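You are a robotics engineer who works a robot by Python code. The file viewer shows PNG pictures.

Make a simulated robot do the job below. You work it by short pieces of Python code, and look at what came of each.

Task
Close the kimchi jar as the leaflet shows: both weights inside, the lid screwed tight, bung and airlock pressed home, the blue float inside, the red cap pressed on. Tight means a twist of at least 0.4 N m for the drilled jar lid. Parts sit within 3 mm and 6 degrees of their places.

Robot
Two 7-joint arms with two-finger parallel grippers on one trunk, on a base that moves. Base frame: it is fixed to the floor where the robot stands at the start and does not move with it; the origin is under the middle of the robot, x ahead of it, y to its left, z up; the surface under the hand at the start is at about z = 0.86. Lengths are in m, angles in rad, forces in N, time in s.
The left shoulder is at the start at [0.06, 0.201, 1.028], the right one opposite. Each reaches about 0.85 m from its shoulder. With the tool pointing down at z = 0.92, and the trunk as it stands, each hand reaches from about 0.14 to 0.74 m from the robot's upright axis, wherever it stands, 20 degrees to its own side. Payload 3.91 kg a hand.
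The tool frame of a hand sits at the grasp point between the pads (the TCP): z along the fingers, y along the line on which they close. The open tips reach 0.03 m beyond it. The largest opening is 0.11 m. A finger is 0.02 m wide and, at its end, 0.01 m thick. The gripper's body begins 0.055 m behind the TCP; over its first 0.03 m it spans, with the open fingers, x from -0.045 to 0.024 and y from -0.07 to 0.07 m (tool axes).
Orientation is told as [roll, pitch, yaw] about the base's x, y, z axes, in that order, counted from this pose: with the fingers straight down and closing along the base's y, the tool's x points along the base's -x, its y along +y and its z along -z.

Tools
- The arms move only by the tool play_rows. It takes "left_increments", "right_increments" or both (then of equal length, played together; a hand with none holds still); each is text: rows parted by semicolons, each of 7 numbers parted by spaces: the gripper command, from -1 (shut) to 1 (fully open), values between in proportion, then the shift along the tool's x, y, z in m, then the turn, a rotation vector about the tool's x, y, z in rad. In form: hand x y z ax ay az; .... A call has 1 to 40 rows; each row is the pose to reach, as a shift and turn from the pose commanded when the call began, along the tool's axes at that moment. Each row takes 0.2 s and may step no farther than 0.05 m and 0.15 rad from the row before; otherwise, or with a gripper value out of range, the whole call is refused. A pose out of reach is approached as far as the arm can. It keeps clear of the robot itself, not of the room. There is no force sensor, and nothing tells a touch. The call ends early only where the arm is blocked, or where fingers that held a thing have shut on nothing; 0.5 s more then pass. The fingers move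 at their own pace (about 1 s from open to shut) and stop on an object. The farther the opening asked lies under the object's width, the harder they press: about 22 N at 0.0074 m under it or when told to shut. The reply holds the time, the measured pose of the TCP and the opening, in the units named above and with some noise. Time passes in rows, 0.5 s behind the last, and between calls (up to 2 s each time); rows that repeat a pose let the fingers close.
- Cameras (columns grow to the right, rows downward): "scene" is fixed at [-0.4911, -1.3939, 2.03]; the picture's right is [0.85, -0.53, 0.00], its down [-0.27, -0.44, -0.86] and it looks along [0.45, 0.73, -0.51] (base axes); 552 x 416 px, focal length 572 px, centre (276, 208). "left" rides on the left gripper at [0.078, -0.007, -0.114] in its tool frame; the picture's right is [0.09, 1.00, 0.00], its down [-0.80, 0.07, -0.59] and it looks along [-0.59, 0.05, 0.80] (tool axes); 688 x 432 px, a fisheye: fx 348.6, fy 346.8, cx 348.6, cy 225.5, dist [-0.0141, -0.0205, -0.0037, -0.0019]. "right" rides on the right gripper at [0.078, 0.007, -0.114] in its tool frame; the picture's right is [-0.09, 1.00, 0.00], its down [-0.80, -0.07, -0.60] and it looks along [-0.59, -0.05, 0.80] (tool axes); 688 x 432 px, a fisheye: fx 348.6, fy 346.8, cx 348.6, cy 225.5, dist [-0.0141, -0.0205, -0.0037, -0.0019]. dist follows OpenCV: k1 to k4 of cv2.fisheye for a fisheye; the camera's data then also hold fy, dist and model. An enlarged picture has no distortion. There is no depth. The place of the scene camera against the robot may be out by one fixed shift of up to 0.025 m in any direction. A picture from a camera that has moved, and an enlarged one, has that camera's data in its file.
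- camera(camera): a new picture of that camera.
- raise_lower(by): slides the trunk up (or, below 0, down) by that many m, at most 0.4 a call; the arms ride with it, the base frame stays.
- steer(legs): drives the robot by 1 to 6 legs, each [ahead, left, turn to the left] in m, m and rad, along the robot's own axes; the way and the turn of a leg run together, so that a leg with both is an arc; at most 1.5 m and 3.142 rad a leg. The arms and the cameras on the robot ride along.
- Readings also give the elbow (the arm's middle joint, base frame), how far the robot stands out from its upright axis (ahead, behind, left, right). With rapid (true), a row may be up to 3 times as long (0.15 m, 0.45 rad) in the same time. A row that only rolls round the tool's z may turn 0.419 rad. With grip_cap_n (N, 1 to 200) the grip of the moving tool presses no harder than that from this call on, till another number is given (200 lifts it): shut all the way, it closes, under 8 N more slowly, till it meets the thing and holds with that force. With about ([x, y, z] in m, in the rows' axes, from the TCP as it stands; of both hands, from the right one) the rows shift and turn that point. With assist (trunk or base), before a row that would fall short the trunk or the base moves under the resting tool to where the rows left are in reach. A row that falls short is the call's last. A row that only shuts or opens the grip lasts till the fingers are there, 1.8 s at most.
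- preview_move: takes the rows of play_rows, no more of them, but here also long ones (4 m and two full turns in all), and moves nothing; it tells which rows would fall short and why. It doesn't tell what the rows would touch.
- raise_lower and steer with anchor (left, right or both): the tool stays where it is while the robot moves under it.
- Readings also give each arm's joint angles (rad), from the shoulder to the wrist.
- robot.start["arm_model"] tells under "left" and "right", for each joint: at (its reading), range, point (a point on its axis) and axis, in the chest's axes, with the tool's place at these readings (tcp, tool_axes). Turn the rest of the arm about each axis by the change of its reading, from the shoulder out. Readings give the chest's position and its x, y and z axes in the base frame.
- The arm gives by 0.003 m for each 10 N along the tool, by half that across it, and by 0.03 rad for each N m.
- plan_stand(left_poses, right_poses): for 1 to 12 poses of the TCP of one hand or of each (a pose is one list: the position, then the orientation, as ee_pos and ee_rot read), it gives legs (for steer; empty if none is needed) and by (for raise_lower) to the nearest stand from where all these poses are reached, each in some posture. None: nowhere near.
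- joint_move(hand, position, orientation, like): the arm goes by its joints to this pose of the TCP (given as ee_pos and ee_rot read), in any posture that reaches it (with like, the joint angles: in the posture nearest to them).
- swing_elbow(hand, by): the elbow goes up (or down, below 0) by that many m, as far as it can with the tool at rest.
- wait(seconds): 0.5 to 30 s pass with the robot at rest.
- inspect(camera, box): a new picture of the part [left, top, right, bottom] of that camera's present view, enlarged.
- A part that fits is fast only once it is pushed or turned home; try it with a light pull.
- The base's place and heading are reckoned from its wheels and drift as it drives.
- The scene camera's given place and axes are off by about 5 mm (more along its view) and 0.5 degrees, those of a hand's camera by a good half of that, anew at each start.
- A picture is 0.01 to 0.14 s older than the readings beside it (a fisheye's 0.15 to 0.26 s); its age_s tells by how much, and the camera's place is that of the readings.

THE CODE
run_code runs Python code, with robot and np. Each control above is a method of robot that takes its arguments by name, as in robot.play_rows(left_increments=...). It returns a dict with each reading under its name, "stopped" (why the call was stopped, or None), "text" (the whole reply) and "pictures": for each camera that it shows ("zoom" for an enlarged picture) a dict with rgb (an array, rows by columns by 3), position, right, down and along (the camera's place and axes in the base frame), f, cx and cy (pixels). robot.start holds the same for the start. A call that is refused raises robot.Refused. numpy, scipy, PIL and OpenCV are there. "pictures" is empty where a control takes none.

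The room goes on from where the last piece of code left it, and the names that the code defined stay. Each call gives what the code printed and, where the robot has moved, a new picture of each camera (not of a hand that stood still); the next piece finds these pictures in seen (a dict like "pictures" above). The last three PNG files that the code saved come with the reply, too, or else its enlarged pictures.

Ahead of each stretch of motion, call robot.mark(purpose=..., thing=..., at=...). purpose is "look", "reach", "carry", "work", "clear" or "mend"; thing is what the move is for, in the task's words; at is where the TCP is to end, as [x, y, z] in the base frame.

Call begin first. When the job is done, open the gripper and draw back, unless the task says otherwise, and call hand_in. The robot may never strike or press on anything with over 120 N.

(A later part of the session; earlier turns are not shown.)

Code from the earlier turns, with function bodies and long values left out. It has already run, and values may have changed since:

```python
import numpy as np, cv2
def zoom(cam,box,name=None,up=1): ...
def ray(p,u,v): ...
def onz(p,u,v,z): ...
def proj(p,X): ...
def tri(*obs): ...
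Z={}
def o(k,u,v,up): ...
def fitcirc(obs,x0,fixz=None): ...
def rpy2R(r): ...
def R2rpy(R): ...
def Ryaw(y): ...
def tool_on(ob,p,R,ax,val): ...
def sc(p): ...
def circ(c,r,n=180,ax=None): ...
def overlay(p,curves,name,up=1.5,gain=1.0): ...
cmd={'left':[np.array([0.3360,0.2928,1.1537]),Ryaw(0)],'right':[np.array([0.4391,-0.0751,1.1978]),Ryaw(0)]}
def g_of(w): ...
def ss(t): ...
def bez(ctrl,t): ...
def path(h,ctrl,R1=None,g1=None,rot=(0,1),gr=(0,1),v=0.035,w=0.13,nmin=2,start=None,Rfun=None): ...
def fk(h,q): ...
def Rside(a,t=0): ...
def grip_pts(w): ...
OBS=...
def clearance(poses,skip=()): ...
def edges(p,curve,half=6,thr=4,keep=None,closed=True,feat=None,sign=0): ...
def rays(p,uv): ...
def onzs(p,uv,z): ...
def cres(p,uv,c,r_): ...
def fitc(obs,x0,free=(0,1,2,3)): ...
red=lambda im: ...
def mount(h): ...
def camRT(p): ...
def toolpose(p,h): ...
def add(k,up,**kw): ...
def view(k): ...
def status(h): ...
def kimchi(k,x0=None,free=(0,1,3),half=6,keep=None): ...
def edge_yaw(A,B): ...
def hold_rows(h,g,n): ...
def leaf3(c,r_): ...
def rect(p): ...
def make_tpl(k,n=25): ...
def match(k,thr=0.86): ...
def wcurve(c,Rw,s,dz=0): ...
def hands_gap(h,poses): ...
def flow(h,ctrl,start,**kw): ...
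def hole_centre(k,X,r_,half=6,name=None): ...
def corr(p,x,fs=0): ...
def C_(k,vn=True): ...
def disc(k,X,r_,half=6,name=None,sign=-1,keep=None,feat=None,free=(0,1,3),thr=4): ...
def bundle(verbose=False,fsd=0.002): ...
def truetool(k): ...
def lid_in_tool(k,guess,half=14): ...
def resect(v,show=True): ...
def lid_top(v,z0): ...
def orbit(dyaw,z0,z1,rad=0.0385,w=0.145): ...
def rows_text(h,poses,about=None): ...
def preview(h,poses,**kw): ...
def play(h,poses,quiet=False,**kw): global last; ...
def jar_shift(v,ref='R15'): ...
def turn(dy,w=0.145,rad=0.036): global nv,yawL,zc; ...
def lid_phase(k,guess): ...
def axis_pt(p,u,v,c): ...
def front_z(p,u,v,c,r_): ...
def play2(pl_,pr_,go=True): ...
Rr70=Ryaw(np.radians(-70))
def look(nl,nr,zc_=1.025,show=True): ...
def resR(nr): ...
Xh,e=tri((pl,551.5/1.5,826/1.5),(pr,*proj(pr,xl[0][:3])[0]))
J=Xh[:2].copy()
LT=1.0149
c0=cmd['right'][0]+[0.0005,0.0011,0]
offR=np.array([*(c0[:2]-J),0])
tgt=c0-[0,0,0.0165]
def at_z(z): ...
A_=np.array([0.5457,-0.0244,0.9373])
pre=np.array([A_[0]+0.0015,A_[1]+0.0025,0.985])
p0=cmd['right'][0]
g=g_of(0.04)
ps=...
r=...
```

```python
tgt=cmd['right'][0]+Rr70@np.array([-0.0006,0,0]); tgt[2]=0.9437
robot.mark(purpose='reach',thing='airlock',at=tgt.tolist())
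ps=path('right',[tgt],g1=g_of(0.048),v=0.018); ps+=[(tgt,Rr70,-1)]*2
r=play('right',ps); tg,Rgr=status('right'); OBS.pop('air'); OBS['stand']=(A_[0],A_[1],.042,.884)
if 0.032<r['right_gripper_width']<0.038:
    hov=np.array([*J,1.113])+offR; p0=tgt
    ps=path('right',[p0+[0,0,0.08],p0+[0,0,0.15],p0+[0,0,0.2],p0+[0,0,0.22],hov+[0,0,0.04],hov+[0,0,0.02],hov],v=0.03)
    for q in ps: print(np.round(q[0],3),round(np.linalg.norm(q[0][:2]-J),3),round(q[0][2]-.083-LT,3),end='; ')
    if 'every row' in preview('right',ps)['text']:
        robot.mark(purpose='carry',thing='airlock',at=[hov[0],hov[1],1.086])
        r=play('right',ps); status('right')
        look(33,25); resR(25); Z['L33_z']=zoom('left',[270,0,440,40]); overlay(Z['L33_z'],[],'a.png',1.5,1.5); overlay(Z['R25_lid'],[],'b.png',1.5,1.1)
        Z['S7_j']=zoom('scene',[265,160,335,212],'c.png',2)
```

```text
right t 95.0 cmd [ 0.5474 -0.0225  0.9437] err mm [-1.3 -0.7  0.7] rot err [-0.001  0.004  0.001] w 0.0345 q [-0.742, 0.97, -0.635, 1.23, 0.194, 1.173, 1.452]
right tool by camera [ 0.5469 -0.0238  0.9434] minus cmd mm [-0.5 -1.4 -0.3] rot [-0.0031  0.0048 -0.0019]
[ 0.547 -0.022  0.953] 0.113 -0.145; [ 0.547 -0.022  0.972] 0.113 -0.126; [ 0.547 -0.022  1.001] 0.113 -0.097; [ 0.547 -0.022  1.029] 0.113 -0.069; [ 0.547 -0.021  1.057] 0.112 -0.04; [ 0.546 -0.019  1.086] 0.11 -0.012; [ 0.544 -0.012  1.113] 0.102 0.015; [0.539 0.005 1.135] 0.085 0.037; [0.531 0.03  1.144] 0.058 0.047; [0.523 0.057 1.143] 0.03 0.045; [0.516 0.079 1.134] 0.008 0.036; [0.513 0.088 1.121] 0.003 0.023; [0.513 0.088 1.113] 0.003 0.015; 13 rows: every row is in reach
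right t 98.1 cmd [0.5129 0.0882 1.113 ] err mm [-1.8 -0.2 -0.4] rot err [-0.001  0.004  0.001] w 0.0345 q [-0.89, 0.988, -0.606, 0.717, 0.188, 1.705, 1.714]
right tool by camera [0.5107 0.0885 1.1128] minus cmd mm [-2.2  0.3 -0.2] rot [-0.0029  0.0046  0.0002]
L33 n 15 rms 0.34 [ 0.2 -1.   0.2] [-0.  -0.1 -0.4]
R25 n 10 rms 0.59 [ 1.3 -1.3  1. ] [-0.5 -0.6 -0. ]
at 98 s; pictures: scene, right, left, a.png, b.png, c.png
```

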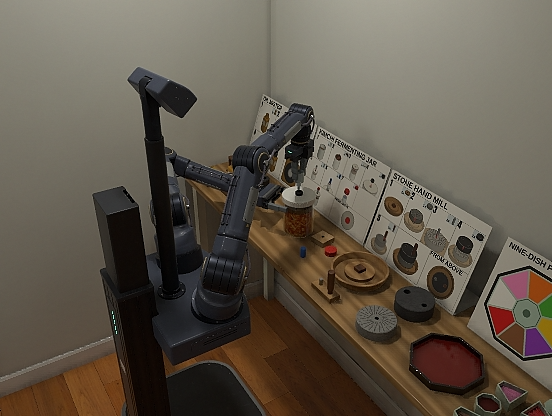

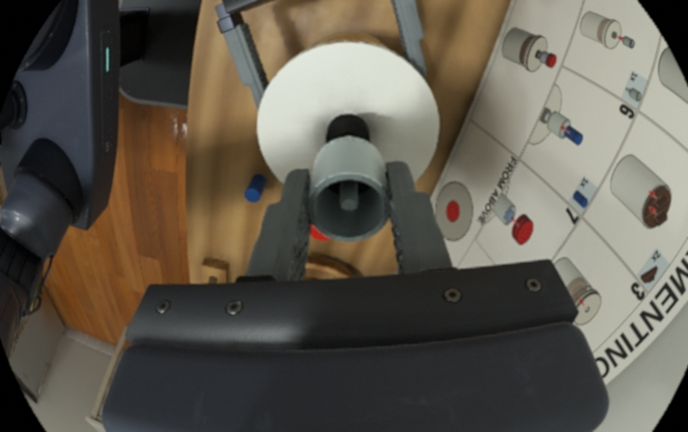

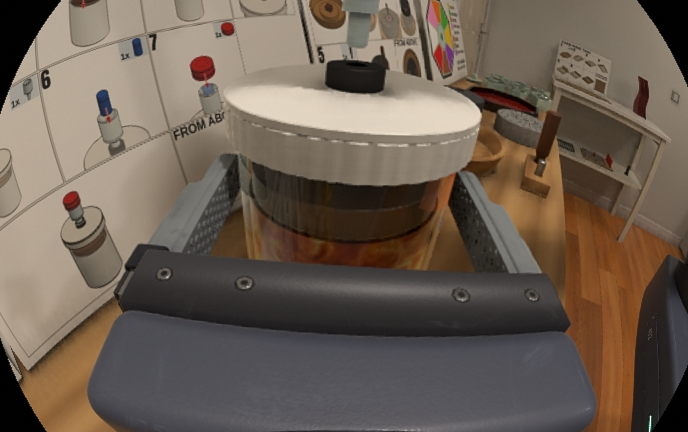

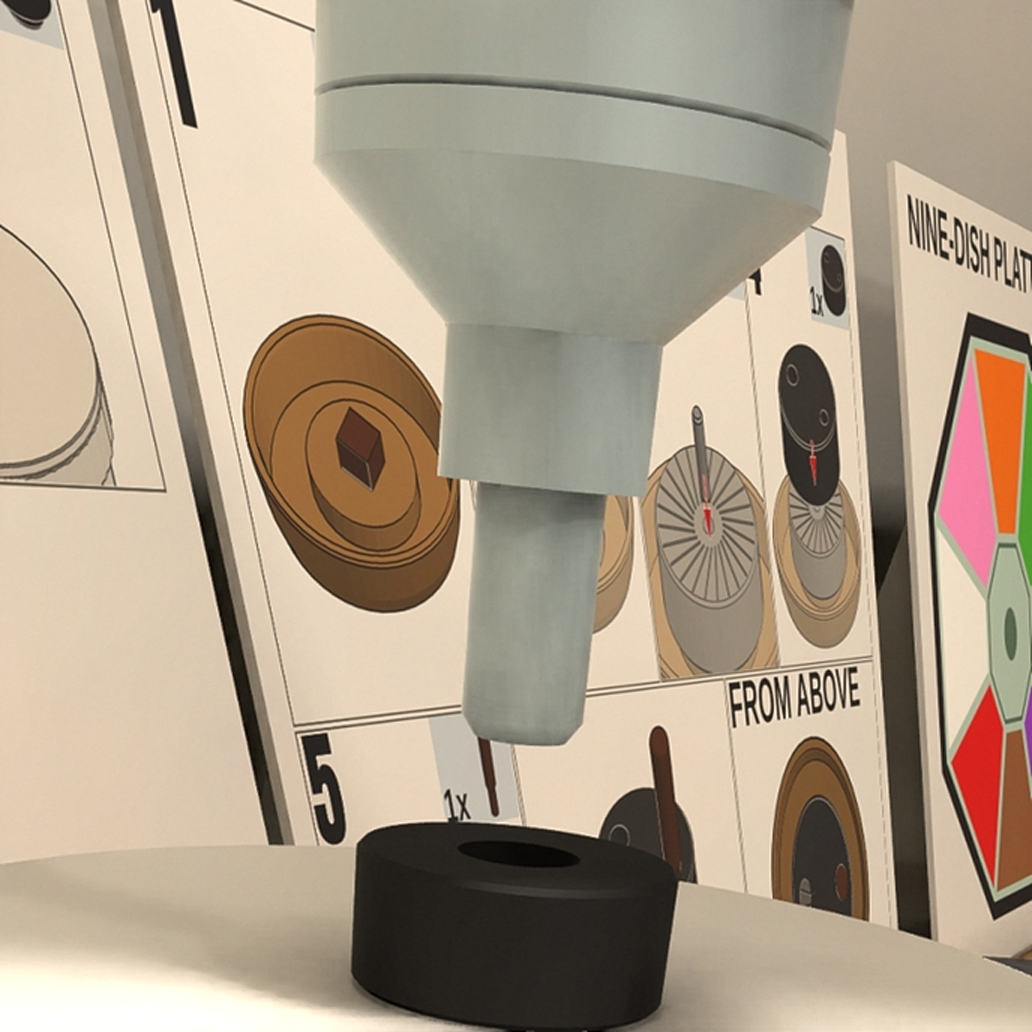

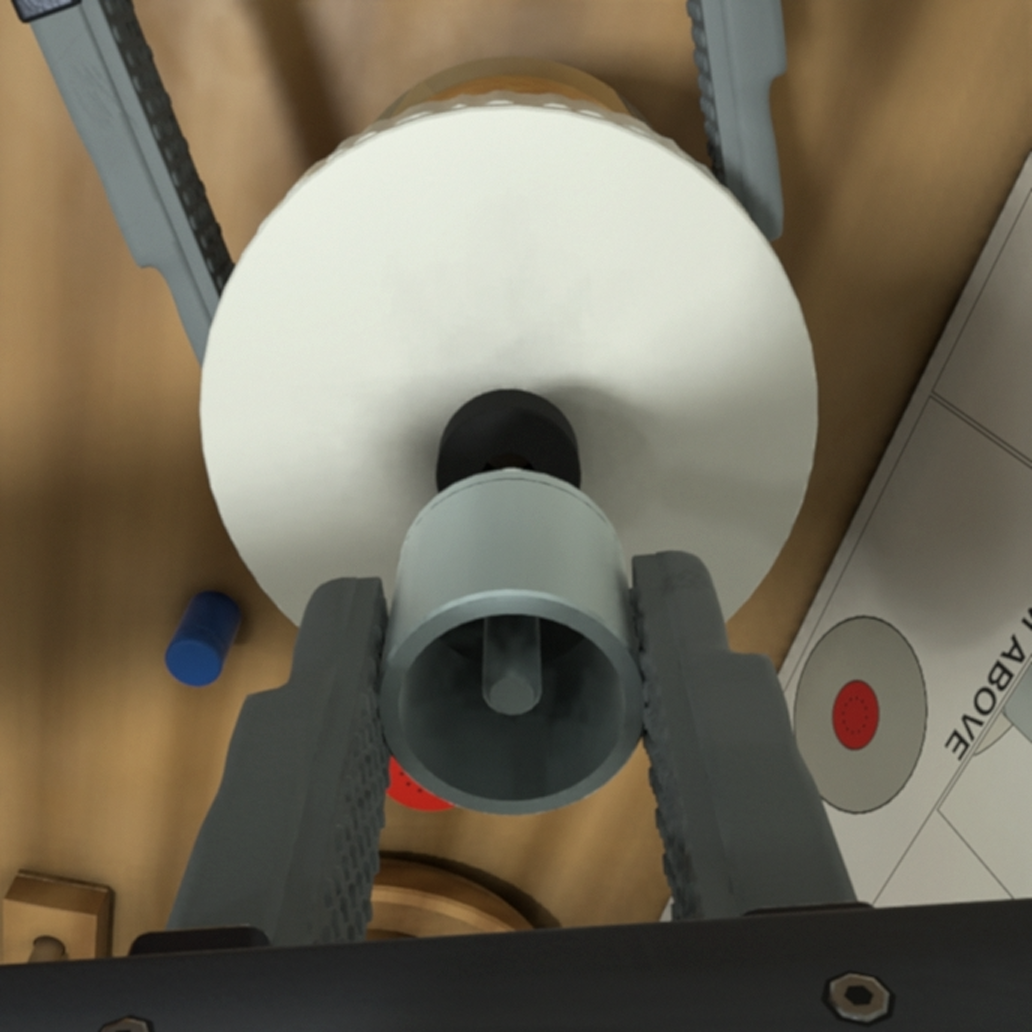

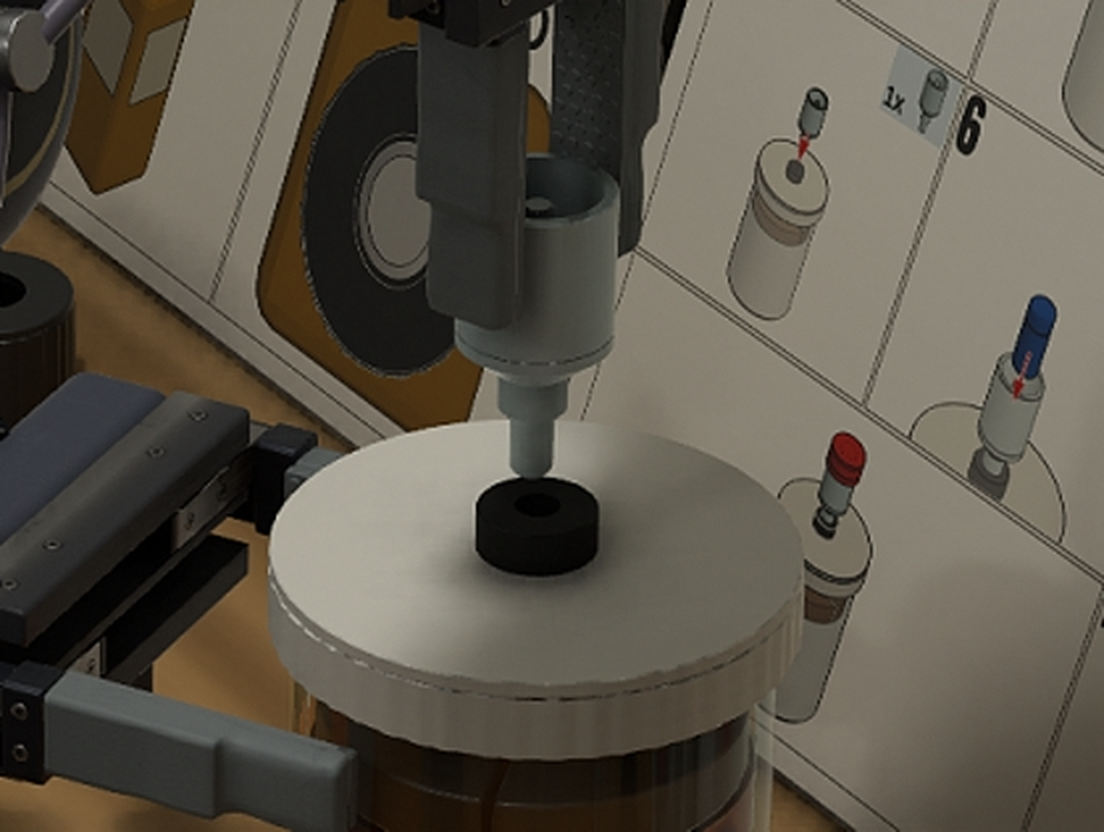

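```python
pl,ps_,pr=C_('L33_z'),C_('S7_j'),C_('R25_lid')
def xy2(a,b):
    """upright line seen by two cameras: crossing of the two vertical planes; height from the first"""
    (o1,d1),(o2,d2)=ray(*a),ray(*b); s=np.linalg.solve(np.stack([d1[:2],-d2[:2]],1),o2[:2]-o1[:2]); return o1+s[0]*d1
Xh=xy2((pl,519/1.5,853/1.5),(ps_,537.5/2,504/2)); Xs=xy2((pl,523/1.5,718/1.5),(ps_,531.5/2,463/2)); Xc=xy2((pl,542/1.5,487/1.5),(ps_,533/2,405/2)); Xu=xy2((pl,569/1.5,190/1.5),(ps_,535/2,335/2))
print(Xh,Xs-Xh,Xc-Xh,Xu-Xh)
t,R=truetool('R25_lid')
xa=disc('R25_lid',t+R@[0,0,.008],.018,8,sign=0,keep=lambda X,uv:uv[1]*1.5>750,free=(0,1)); xl=disc('R25_lid',[*J,LT],.0605,6,sign=-1,keep=lambda X,uv:280<uv[1]*1.5<600); print(xa,xl,t)
```

```text
[0.5116 0.0851 1.026 ] [-0.0004  0.0023  0.0104] [-0.0003  0.0025  0.0258] [-0.0003  0.0025  0.0429]
(array([0.5103, 0.0877, 1.1059, 0.018 ]), 0.6, 30) (array([0.5116, 0.085 , 1.0149, 0.0609]), 0.22, 33) [0.512  0.0872 1.1139]
at 98 s; pictures: none, as the robot has not moved
```

```python
tgt=cmd['right'][0]+[0.0005,-0.0021,-0.008]
r=play('right',path('right',[tgt],v=0.008))
Z['L33_z2']=zoom('left',[270,0,440,40]); Z['S8_j']=zoom('scene',[265,160,335,212])
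def axis_overlay(k,name,up,gain,zs,r_):
    overlay(C_(k),[circ([*J,z_],r_,24) for z_ in zs],name,up,gain)
axis_overlay('L33_z2','a.png',1.5,1.5,[1.026,1.03],.005); axis_overlay('S8_j','b.png',2,1.5,[],.005)
```

```text
right t 99.0 cmd [0.5134 0.0861 1.105 ] err mm [-0.8 -0.7  1.3] rot err [-0.001  0.002 -0.   ] w 0.0345 q [-0.902, 0.988, -0.646, 0.752, 0.216, 1.679, 1.693]
at 99 s; pictures: scene, right, left, a.png, b.png
```

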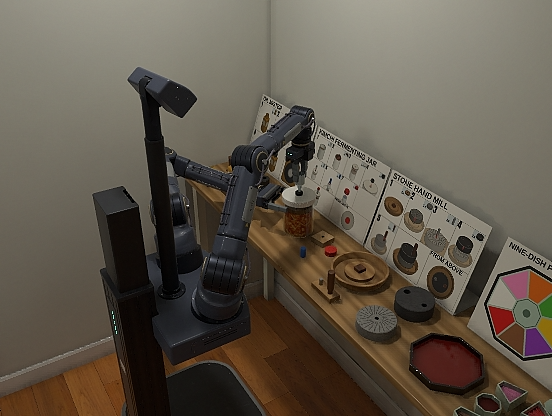

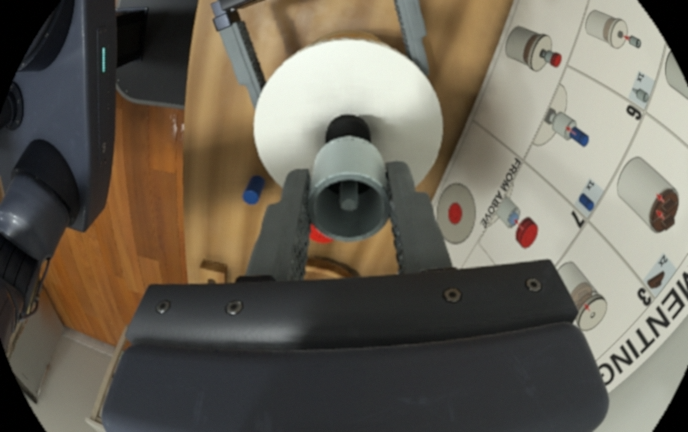

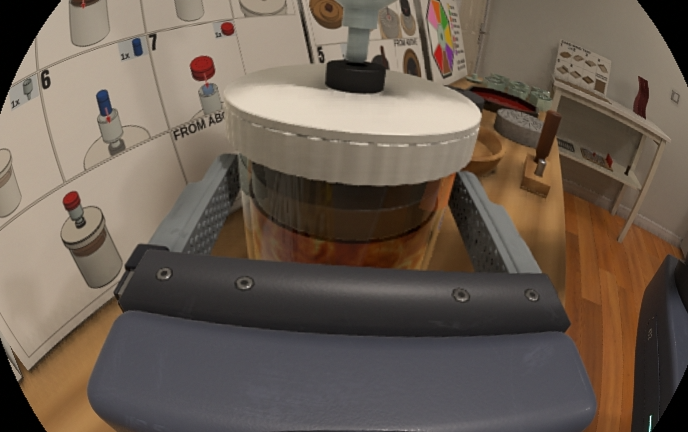

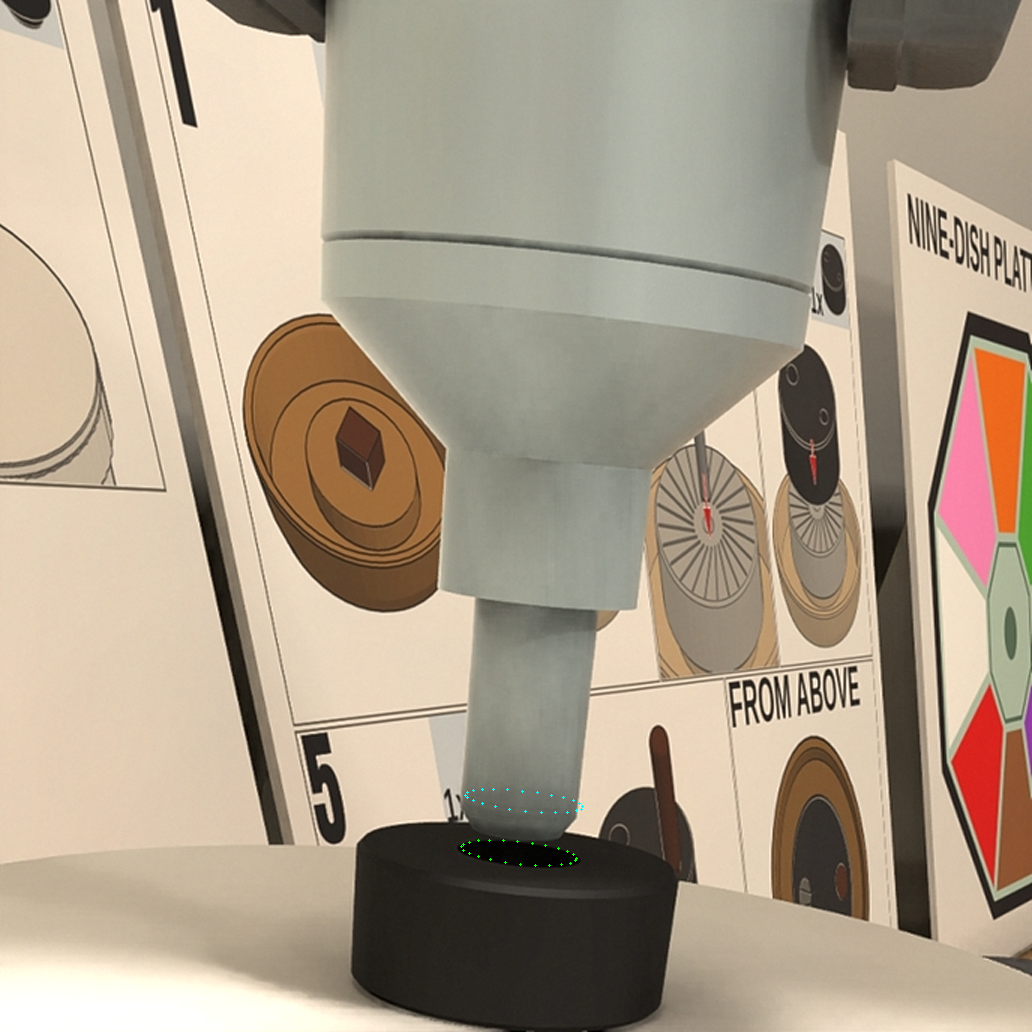

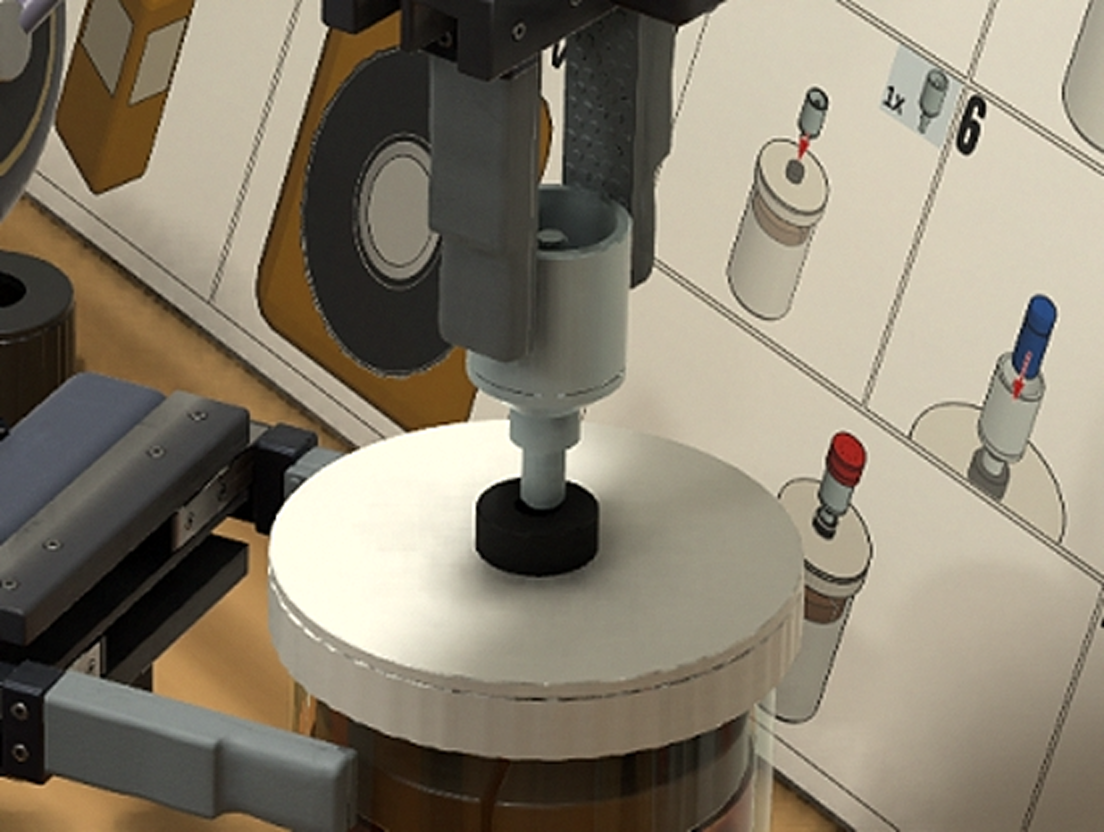

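```python
Xs=xy2((C_('L33_z2'),519.5/1.5,816/1.5),(C_('S8_j'),543/2,492/2)); Xc=xy2((C_('L33_z2'),538/1.5,599/1.5),(C_('S8_j'),544.5/2,435/2)); print(Xs-Xh,Xc-Xh)
d=-(Xs-Xh)*0.7; c0=cmd['right'][0]+[d[0],d[1],0]; zseat=c0[2]-(Xc-Xh)[2]; tgt=np.array([c0[0],c0[1],zseat-0.005])
robot.mark(purpose='work',thing='airlock',at=tgt.tolist())
ps=[(c0-[0,0,.0007],Rr70,-1)]; ps+=path('right',[tgt],v=0.005,start=ps[-1])
r=play('right',ps); status('right')
look(34,26); Z['L34_z']=zoom('left',[270,0,440,40]); overlay(Z['L34_z'],[],'a.png',1.5,1.5)
```

```text
[ 0.0008 -0.0009  0.0026] [ 0.0008 -0.0008  0.0184]
right t 100.7 cmd [0.5129 0.0868 1.0816] err mm [-1.2 -0.2  5.5] rot err [ 0.001 -0.004  0.001] w 0.0345 q [-0.916, 0.983, -0.642, 0.831, 0.213, 1.606, 1.688]
right tool by camera [0.5119 0.0872 1.0871] minus cmd mm [-0.9  0.4  5.5] rot [ 0.0016 -0.0017  0.0002]
L34 n 17 rms 0.34 [ 0.2 -1.1  0.2] [-0.  -0.1 -0.4]
at 101 s; pictures: scene, right, a.png
```

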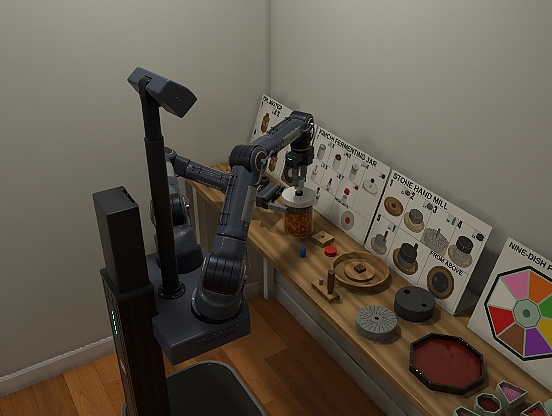

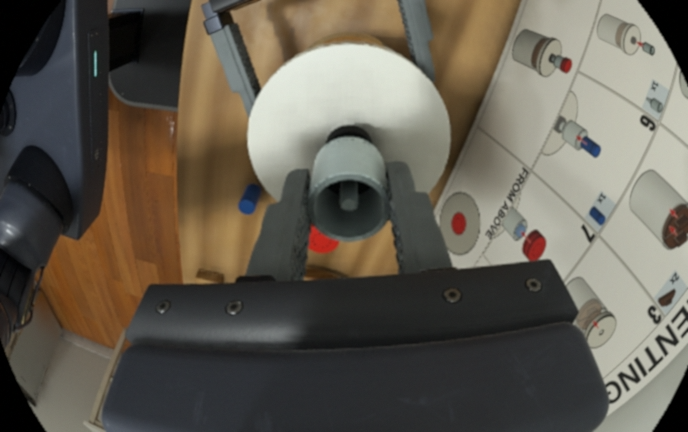

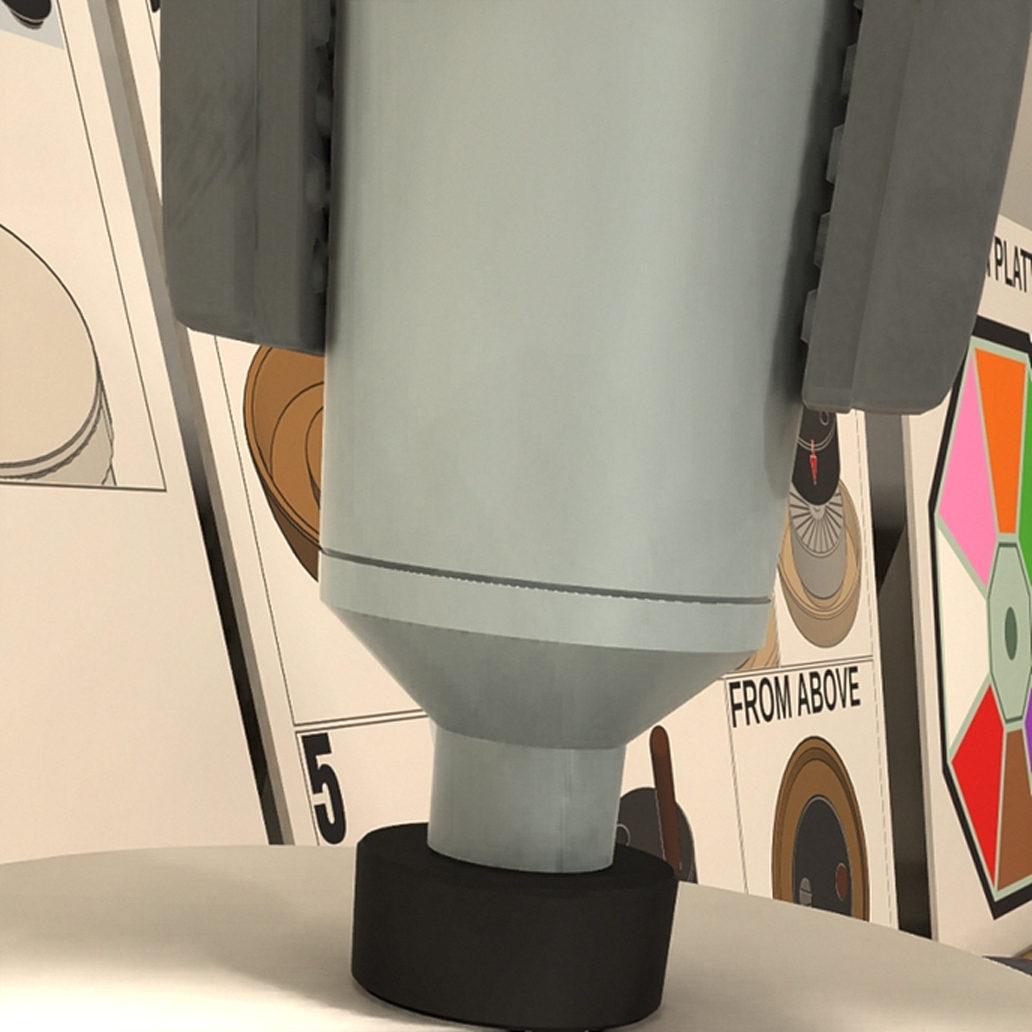

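```python
robot.mark(purpose='work',thing='airlock',at=at_z(1.0925).tolist())
r=play('right',[(at_z(1.0862),Rr70,-1)])
r=play('right',[(at_z(z_),Rr70,-1) for z_ in(1.0865,1.087,1.088,1.090,1.0925)],grip_cap_n=1.5)
Z['L34_z2']=zoom('left',[270,0,440,40]); overlay(Z['L34_z2'],[],'a.png',1.5,1.5)
```

```text
right t 101.2 cmd [0.5129 0.0868 1.0862] err mm [-1.   0.1  0.9] rot err [-0.002 -0.001 -0.   ] w 0.0345 q [-0.916, 0.984, -0.642, 0.824, 0.211, 1.613, 1.689]
right t 102.5 cmd [0.5129 0.0868 1.0925] err mm [-0.9 -0.7 -0.2] rot err [-0.002  0.002  0.001] w 0.0353 q [-0.911, 0.986, -0.641, 0.801, 0.211, 1.634, 1.691]
at 103 s; pictures: scene, right, left, a.png
```

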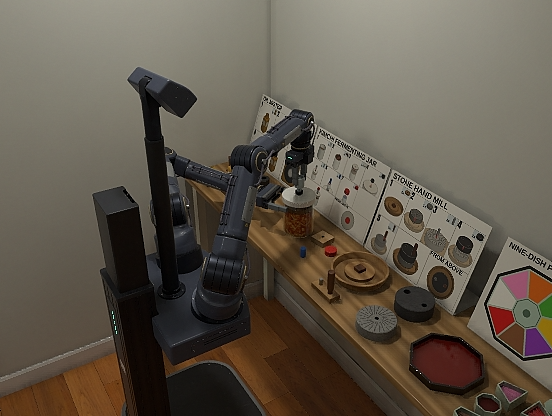

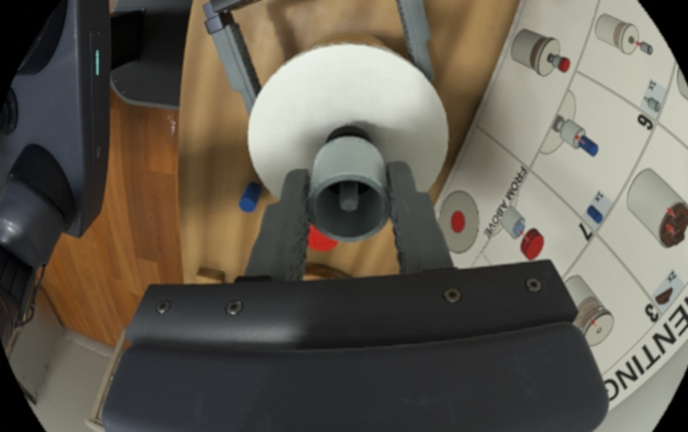

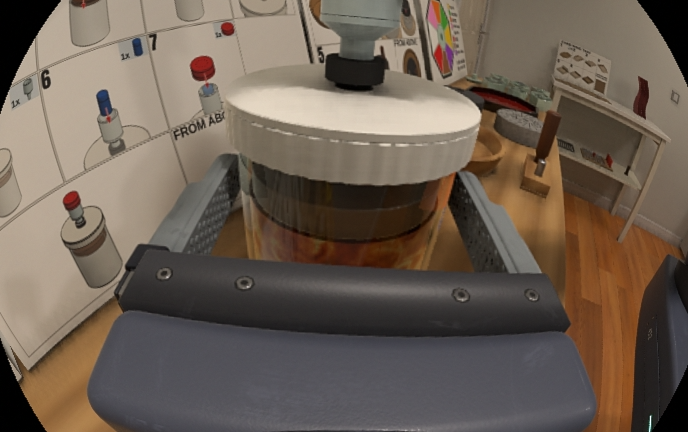

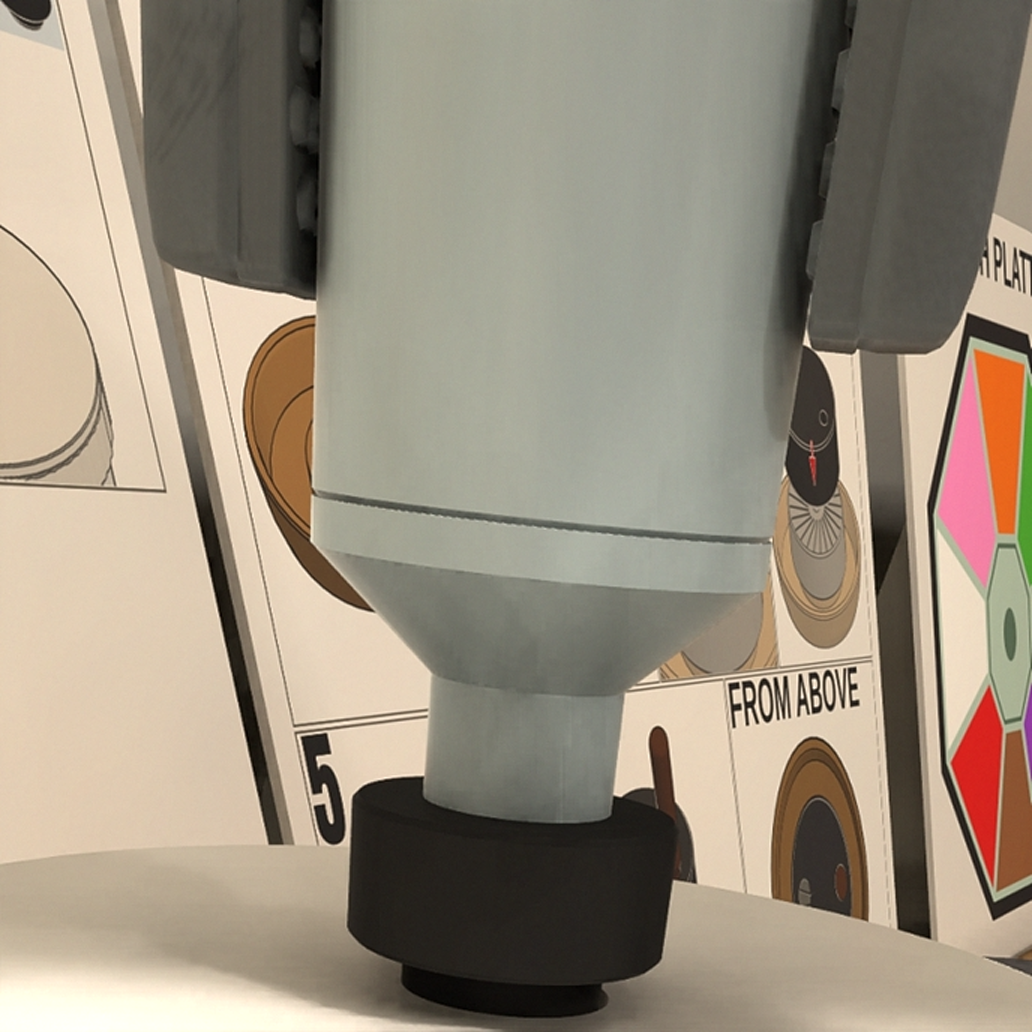

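```python
def vshift(a,b,box,rng=70):
    A=cv2.cvtColor(Z[a]['rgb'],cv2.COLOR_RGB2GRAY).astype(np.float32); Bm=cv2.cvtColor(Z[b]['rgb'],cv2.COLOR_RGB2GRAY).astype(np.float32)
    x0,y0,x1,y1=[int(v/1.5) for v in box]; ya=max(y0-rng,0); xa=max(x0-15,0)
    m=cv2.matchTemplate(Bm[ya:y1+rng,xa:x1+15],A[y0:y1,x0:x1],cv2.TM_CCOEFF_NORMED); i,j=np.unravel_index(m.argmax(),m.shape); return int(xa+j-x0),int(ya+i-y0),round(float(m.max()),2)
Z['L34_z3']=zoom('left',[270,0,440,40]); print('since the pull',vshift('L34_z2','L34_z3',[400,740,640,860]))
robot.mark(purpose='mend',thing='bung and airlock',at=at_z(1.0865).tolist())
ps=[(cmd['right'][0],Rr70,-1)]*2+path('right',[at_z(1.104)],v=0.006)
r=play('right',ps,grip_cap_n=200)
look(35,27); Z['L35_z']=zoom('left',[270,0,440,60]); Z['S9_j']=zoom('scene',[265,160,335,212])
axis_overlay('L35_z','a.png',1.5,1.5,[LT,1.026],.009); axis_overlay('S9_j','b.png',2,1.5,[],.005)
```

```text
since the pull (0, 0, 1.0)
right t 104.1 cmd [0.5129 0.0868 1.104 ] err mm [-0.1 -1.5  0.2] rot err [-0.004  0.002  0.001] w 0.0343 q [-0.904, 0.99, -0.639, 0.756, 0.211, 1.676, 1.696]
L35 n 15 rms 0.43 [-0.7 -1.1 -0.9] [ 0.3  0.4 -0.7]
at 104 s; pictures: scene, right, a.png, b.png
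```

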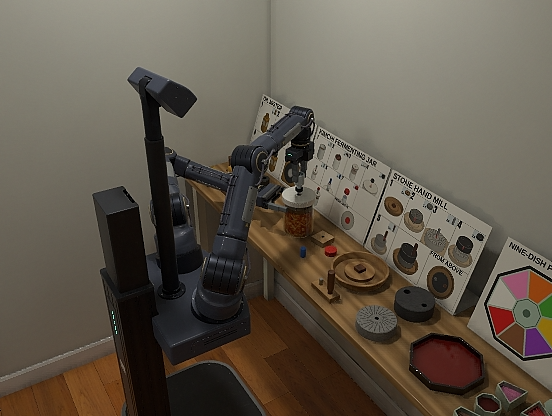

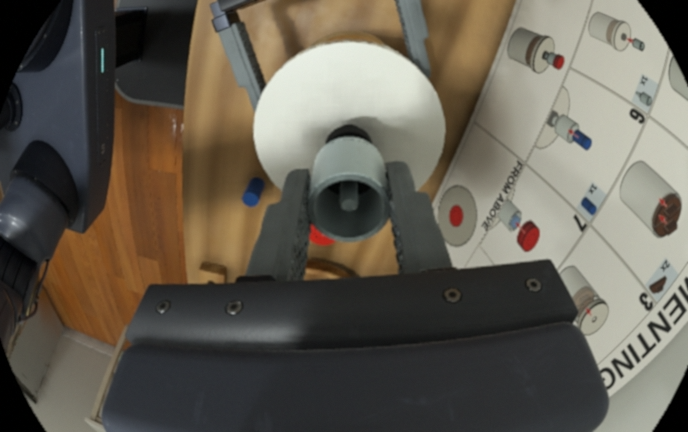

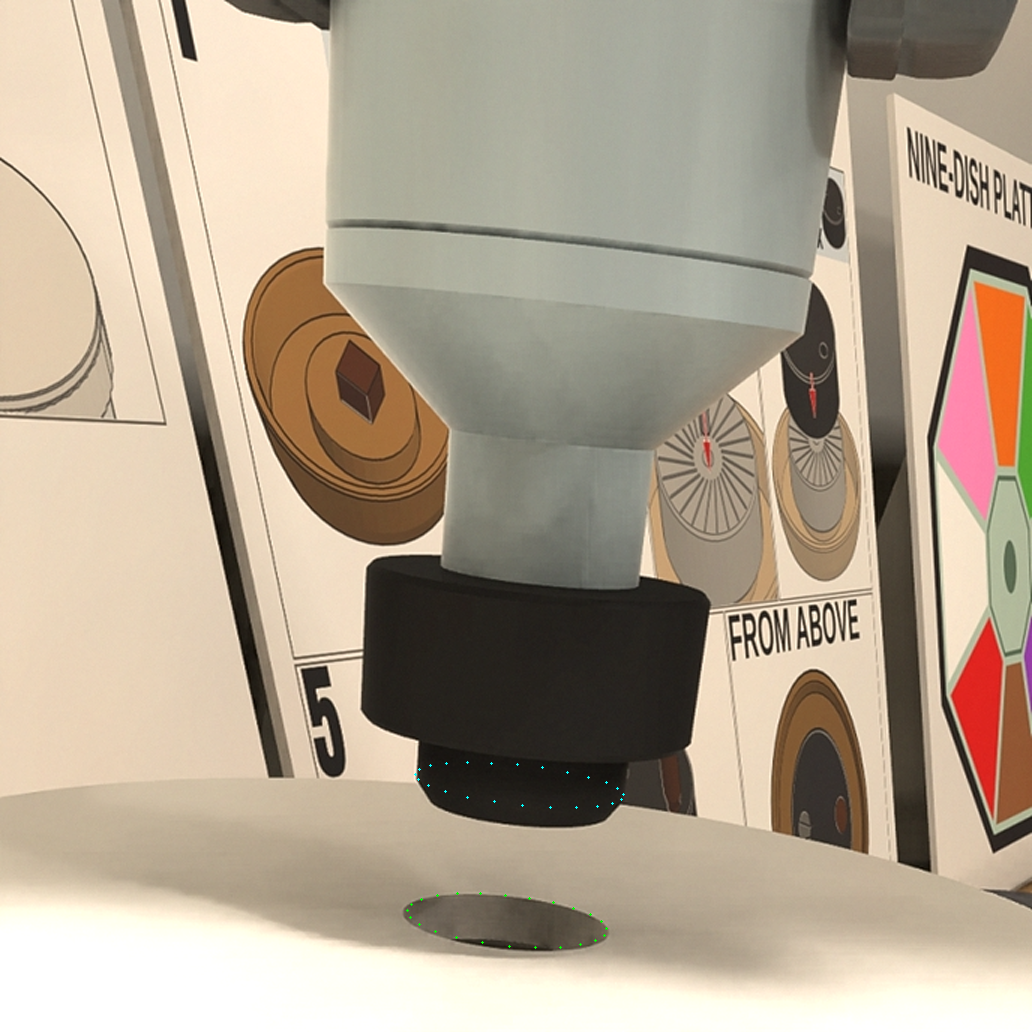

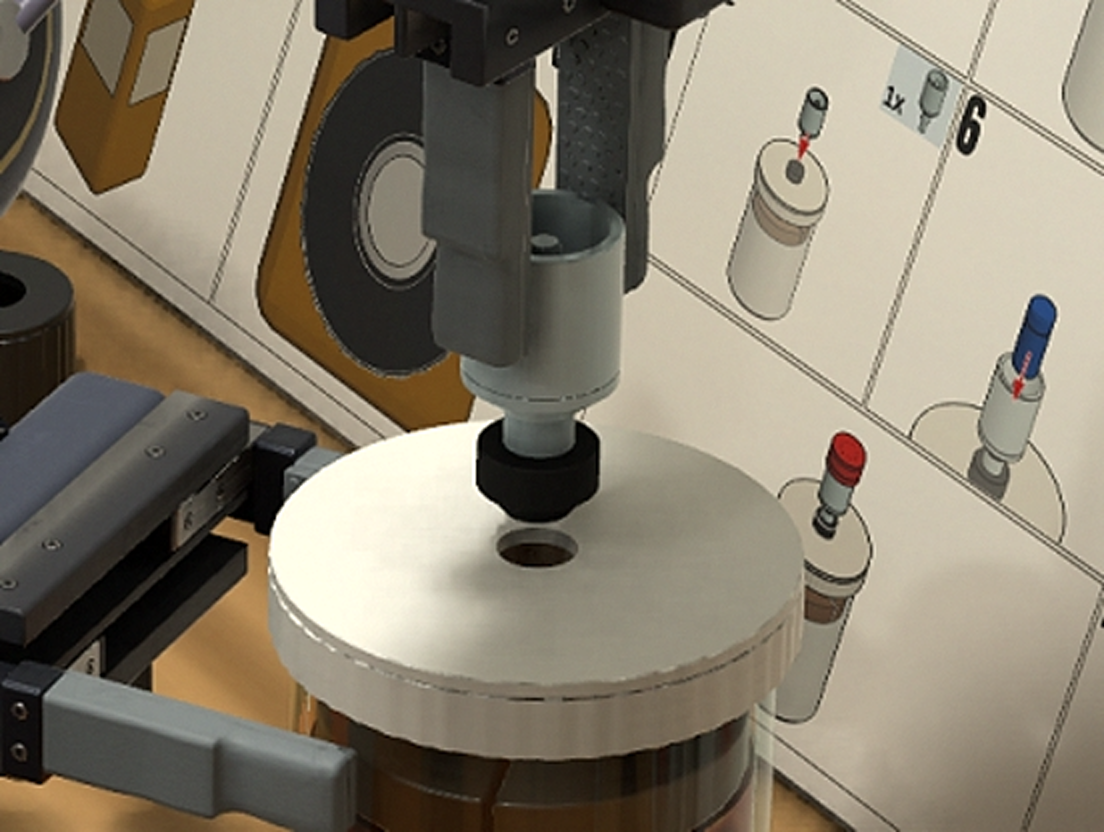

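```python
robot.mark(purpose='mend',thing='bung and airlock',at=at_z(1.0865).tolist())
ps=path('right',[at_z(1.0785)],v=0.005)
r=play('right',ps)
Z['L35_a']=zoom('left',[270,0,440,60]); overlay(Z['L35_a'],[],'a.png',1.5,1.5)
robot.mark(purpose='work',thing='bung and airlock',at=at_z(1.0887).tolist())
r=play('right',[(at_z(z_),Rr70,-1) for z_ in(1.083,1.0865,1.088,1.0887)])
Z['L35_b']=zoom('left',[270,0,440,60]); overlay(Z['L35_b'],[],'b.png',1.5,1.5)
print('collar',vshift('L35_a','L35_b',[400,730,640,830]),'lid edge',vshift('L35_a','L35_b',[100,720,300,820]))
```

```text
right t 105.8 cmd [0.5129 0.0868 1.0785] err mm [-1.4  0.   7.1] rot err [-0.001 -0.004  0.003] w 0.0343 q [-0.915, 0.983, -0.639, 0.829, 0.208, 1.606, 1.688]
right t 106.9 cmd [0.5129 0.0868 1.0887] err mm [-0.9 -0.6  1.1] rot err [-0.005  0.002  0.004] w 0.0343 q [-0.911, 0.986, -0.637, 0.813, 0.208, 1.621, 1.691]
collar (0, -8, 0.95) lid edge (0, 0, 1.0)
at 107 s; pictures: scene, right, a.png, b.png
```

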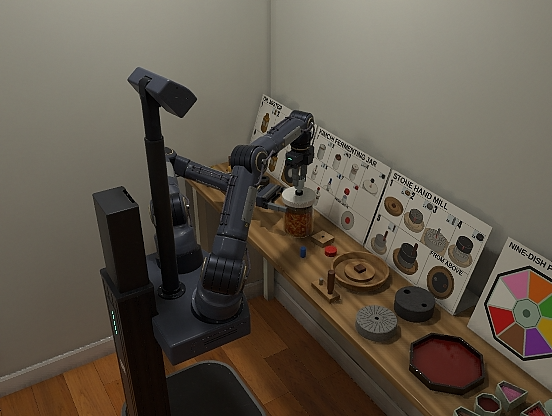

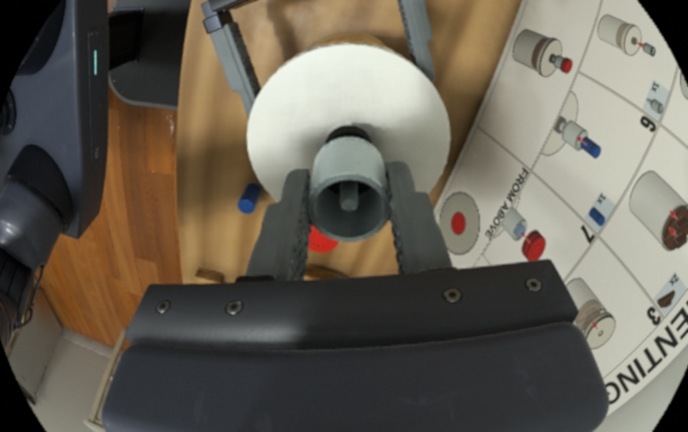

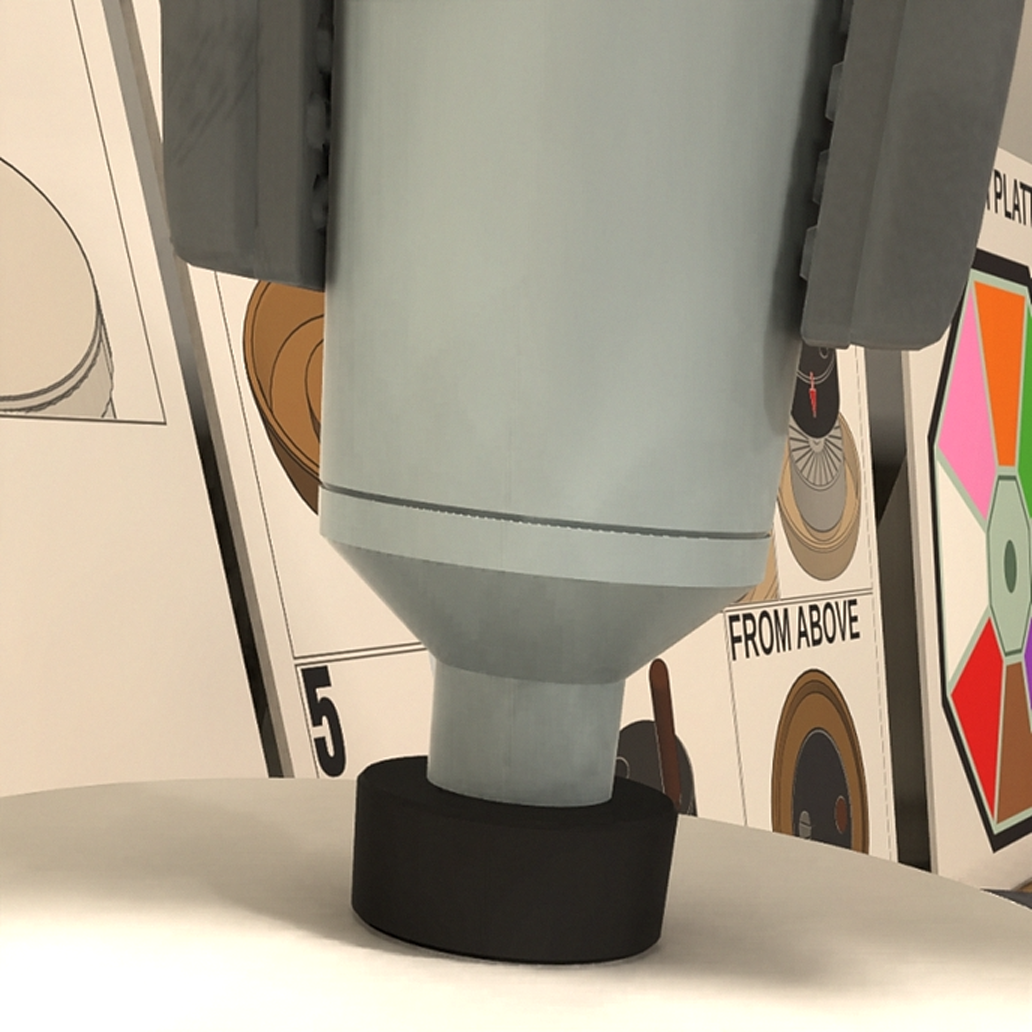

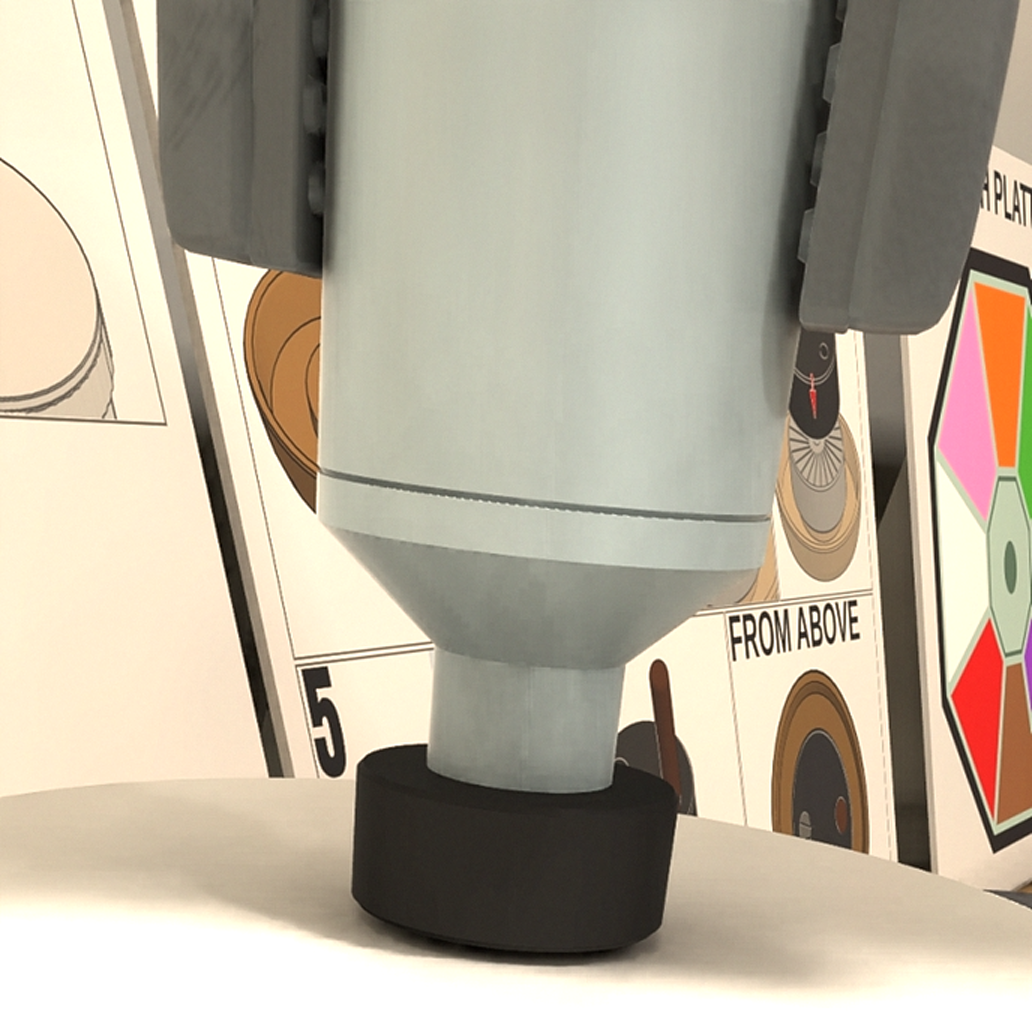

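```python
robot.mark(purpose='mend',thing='bung and airlock',at=at_z(1.0865).tolist())
ps=path('right',[at_z(1.130)],v=0.015); ps+=path('right',[at_z(1.0965)],v=0.012,start=ps[-1]); ps+=[ps[-1]]
r=play('right',ps)
Z['L35_c']=zoom('left',[270,0,440,60]); Z['S10_j']=zoom('scene',[265,160,335,212])
axis_overlay('L35_c','a.png',1.5,1.5,[],.009); axis_overlay('S10_j','b.png',2,1.5,[],.005)
```

```text
right t 109.7 cmd [0.5129 0.0868 1.0965] err mm [-0.7  0.8  0.9] rot err [ 0.001  0.001 -0.   ] w 0.0343 q [-0.906, 0.981, -0.628, 0.791, 0.204, 1.642, 1.696]
at 110 s; pictures: scene, right, a.png, b.png
```

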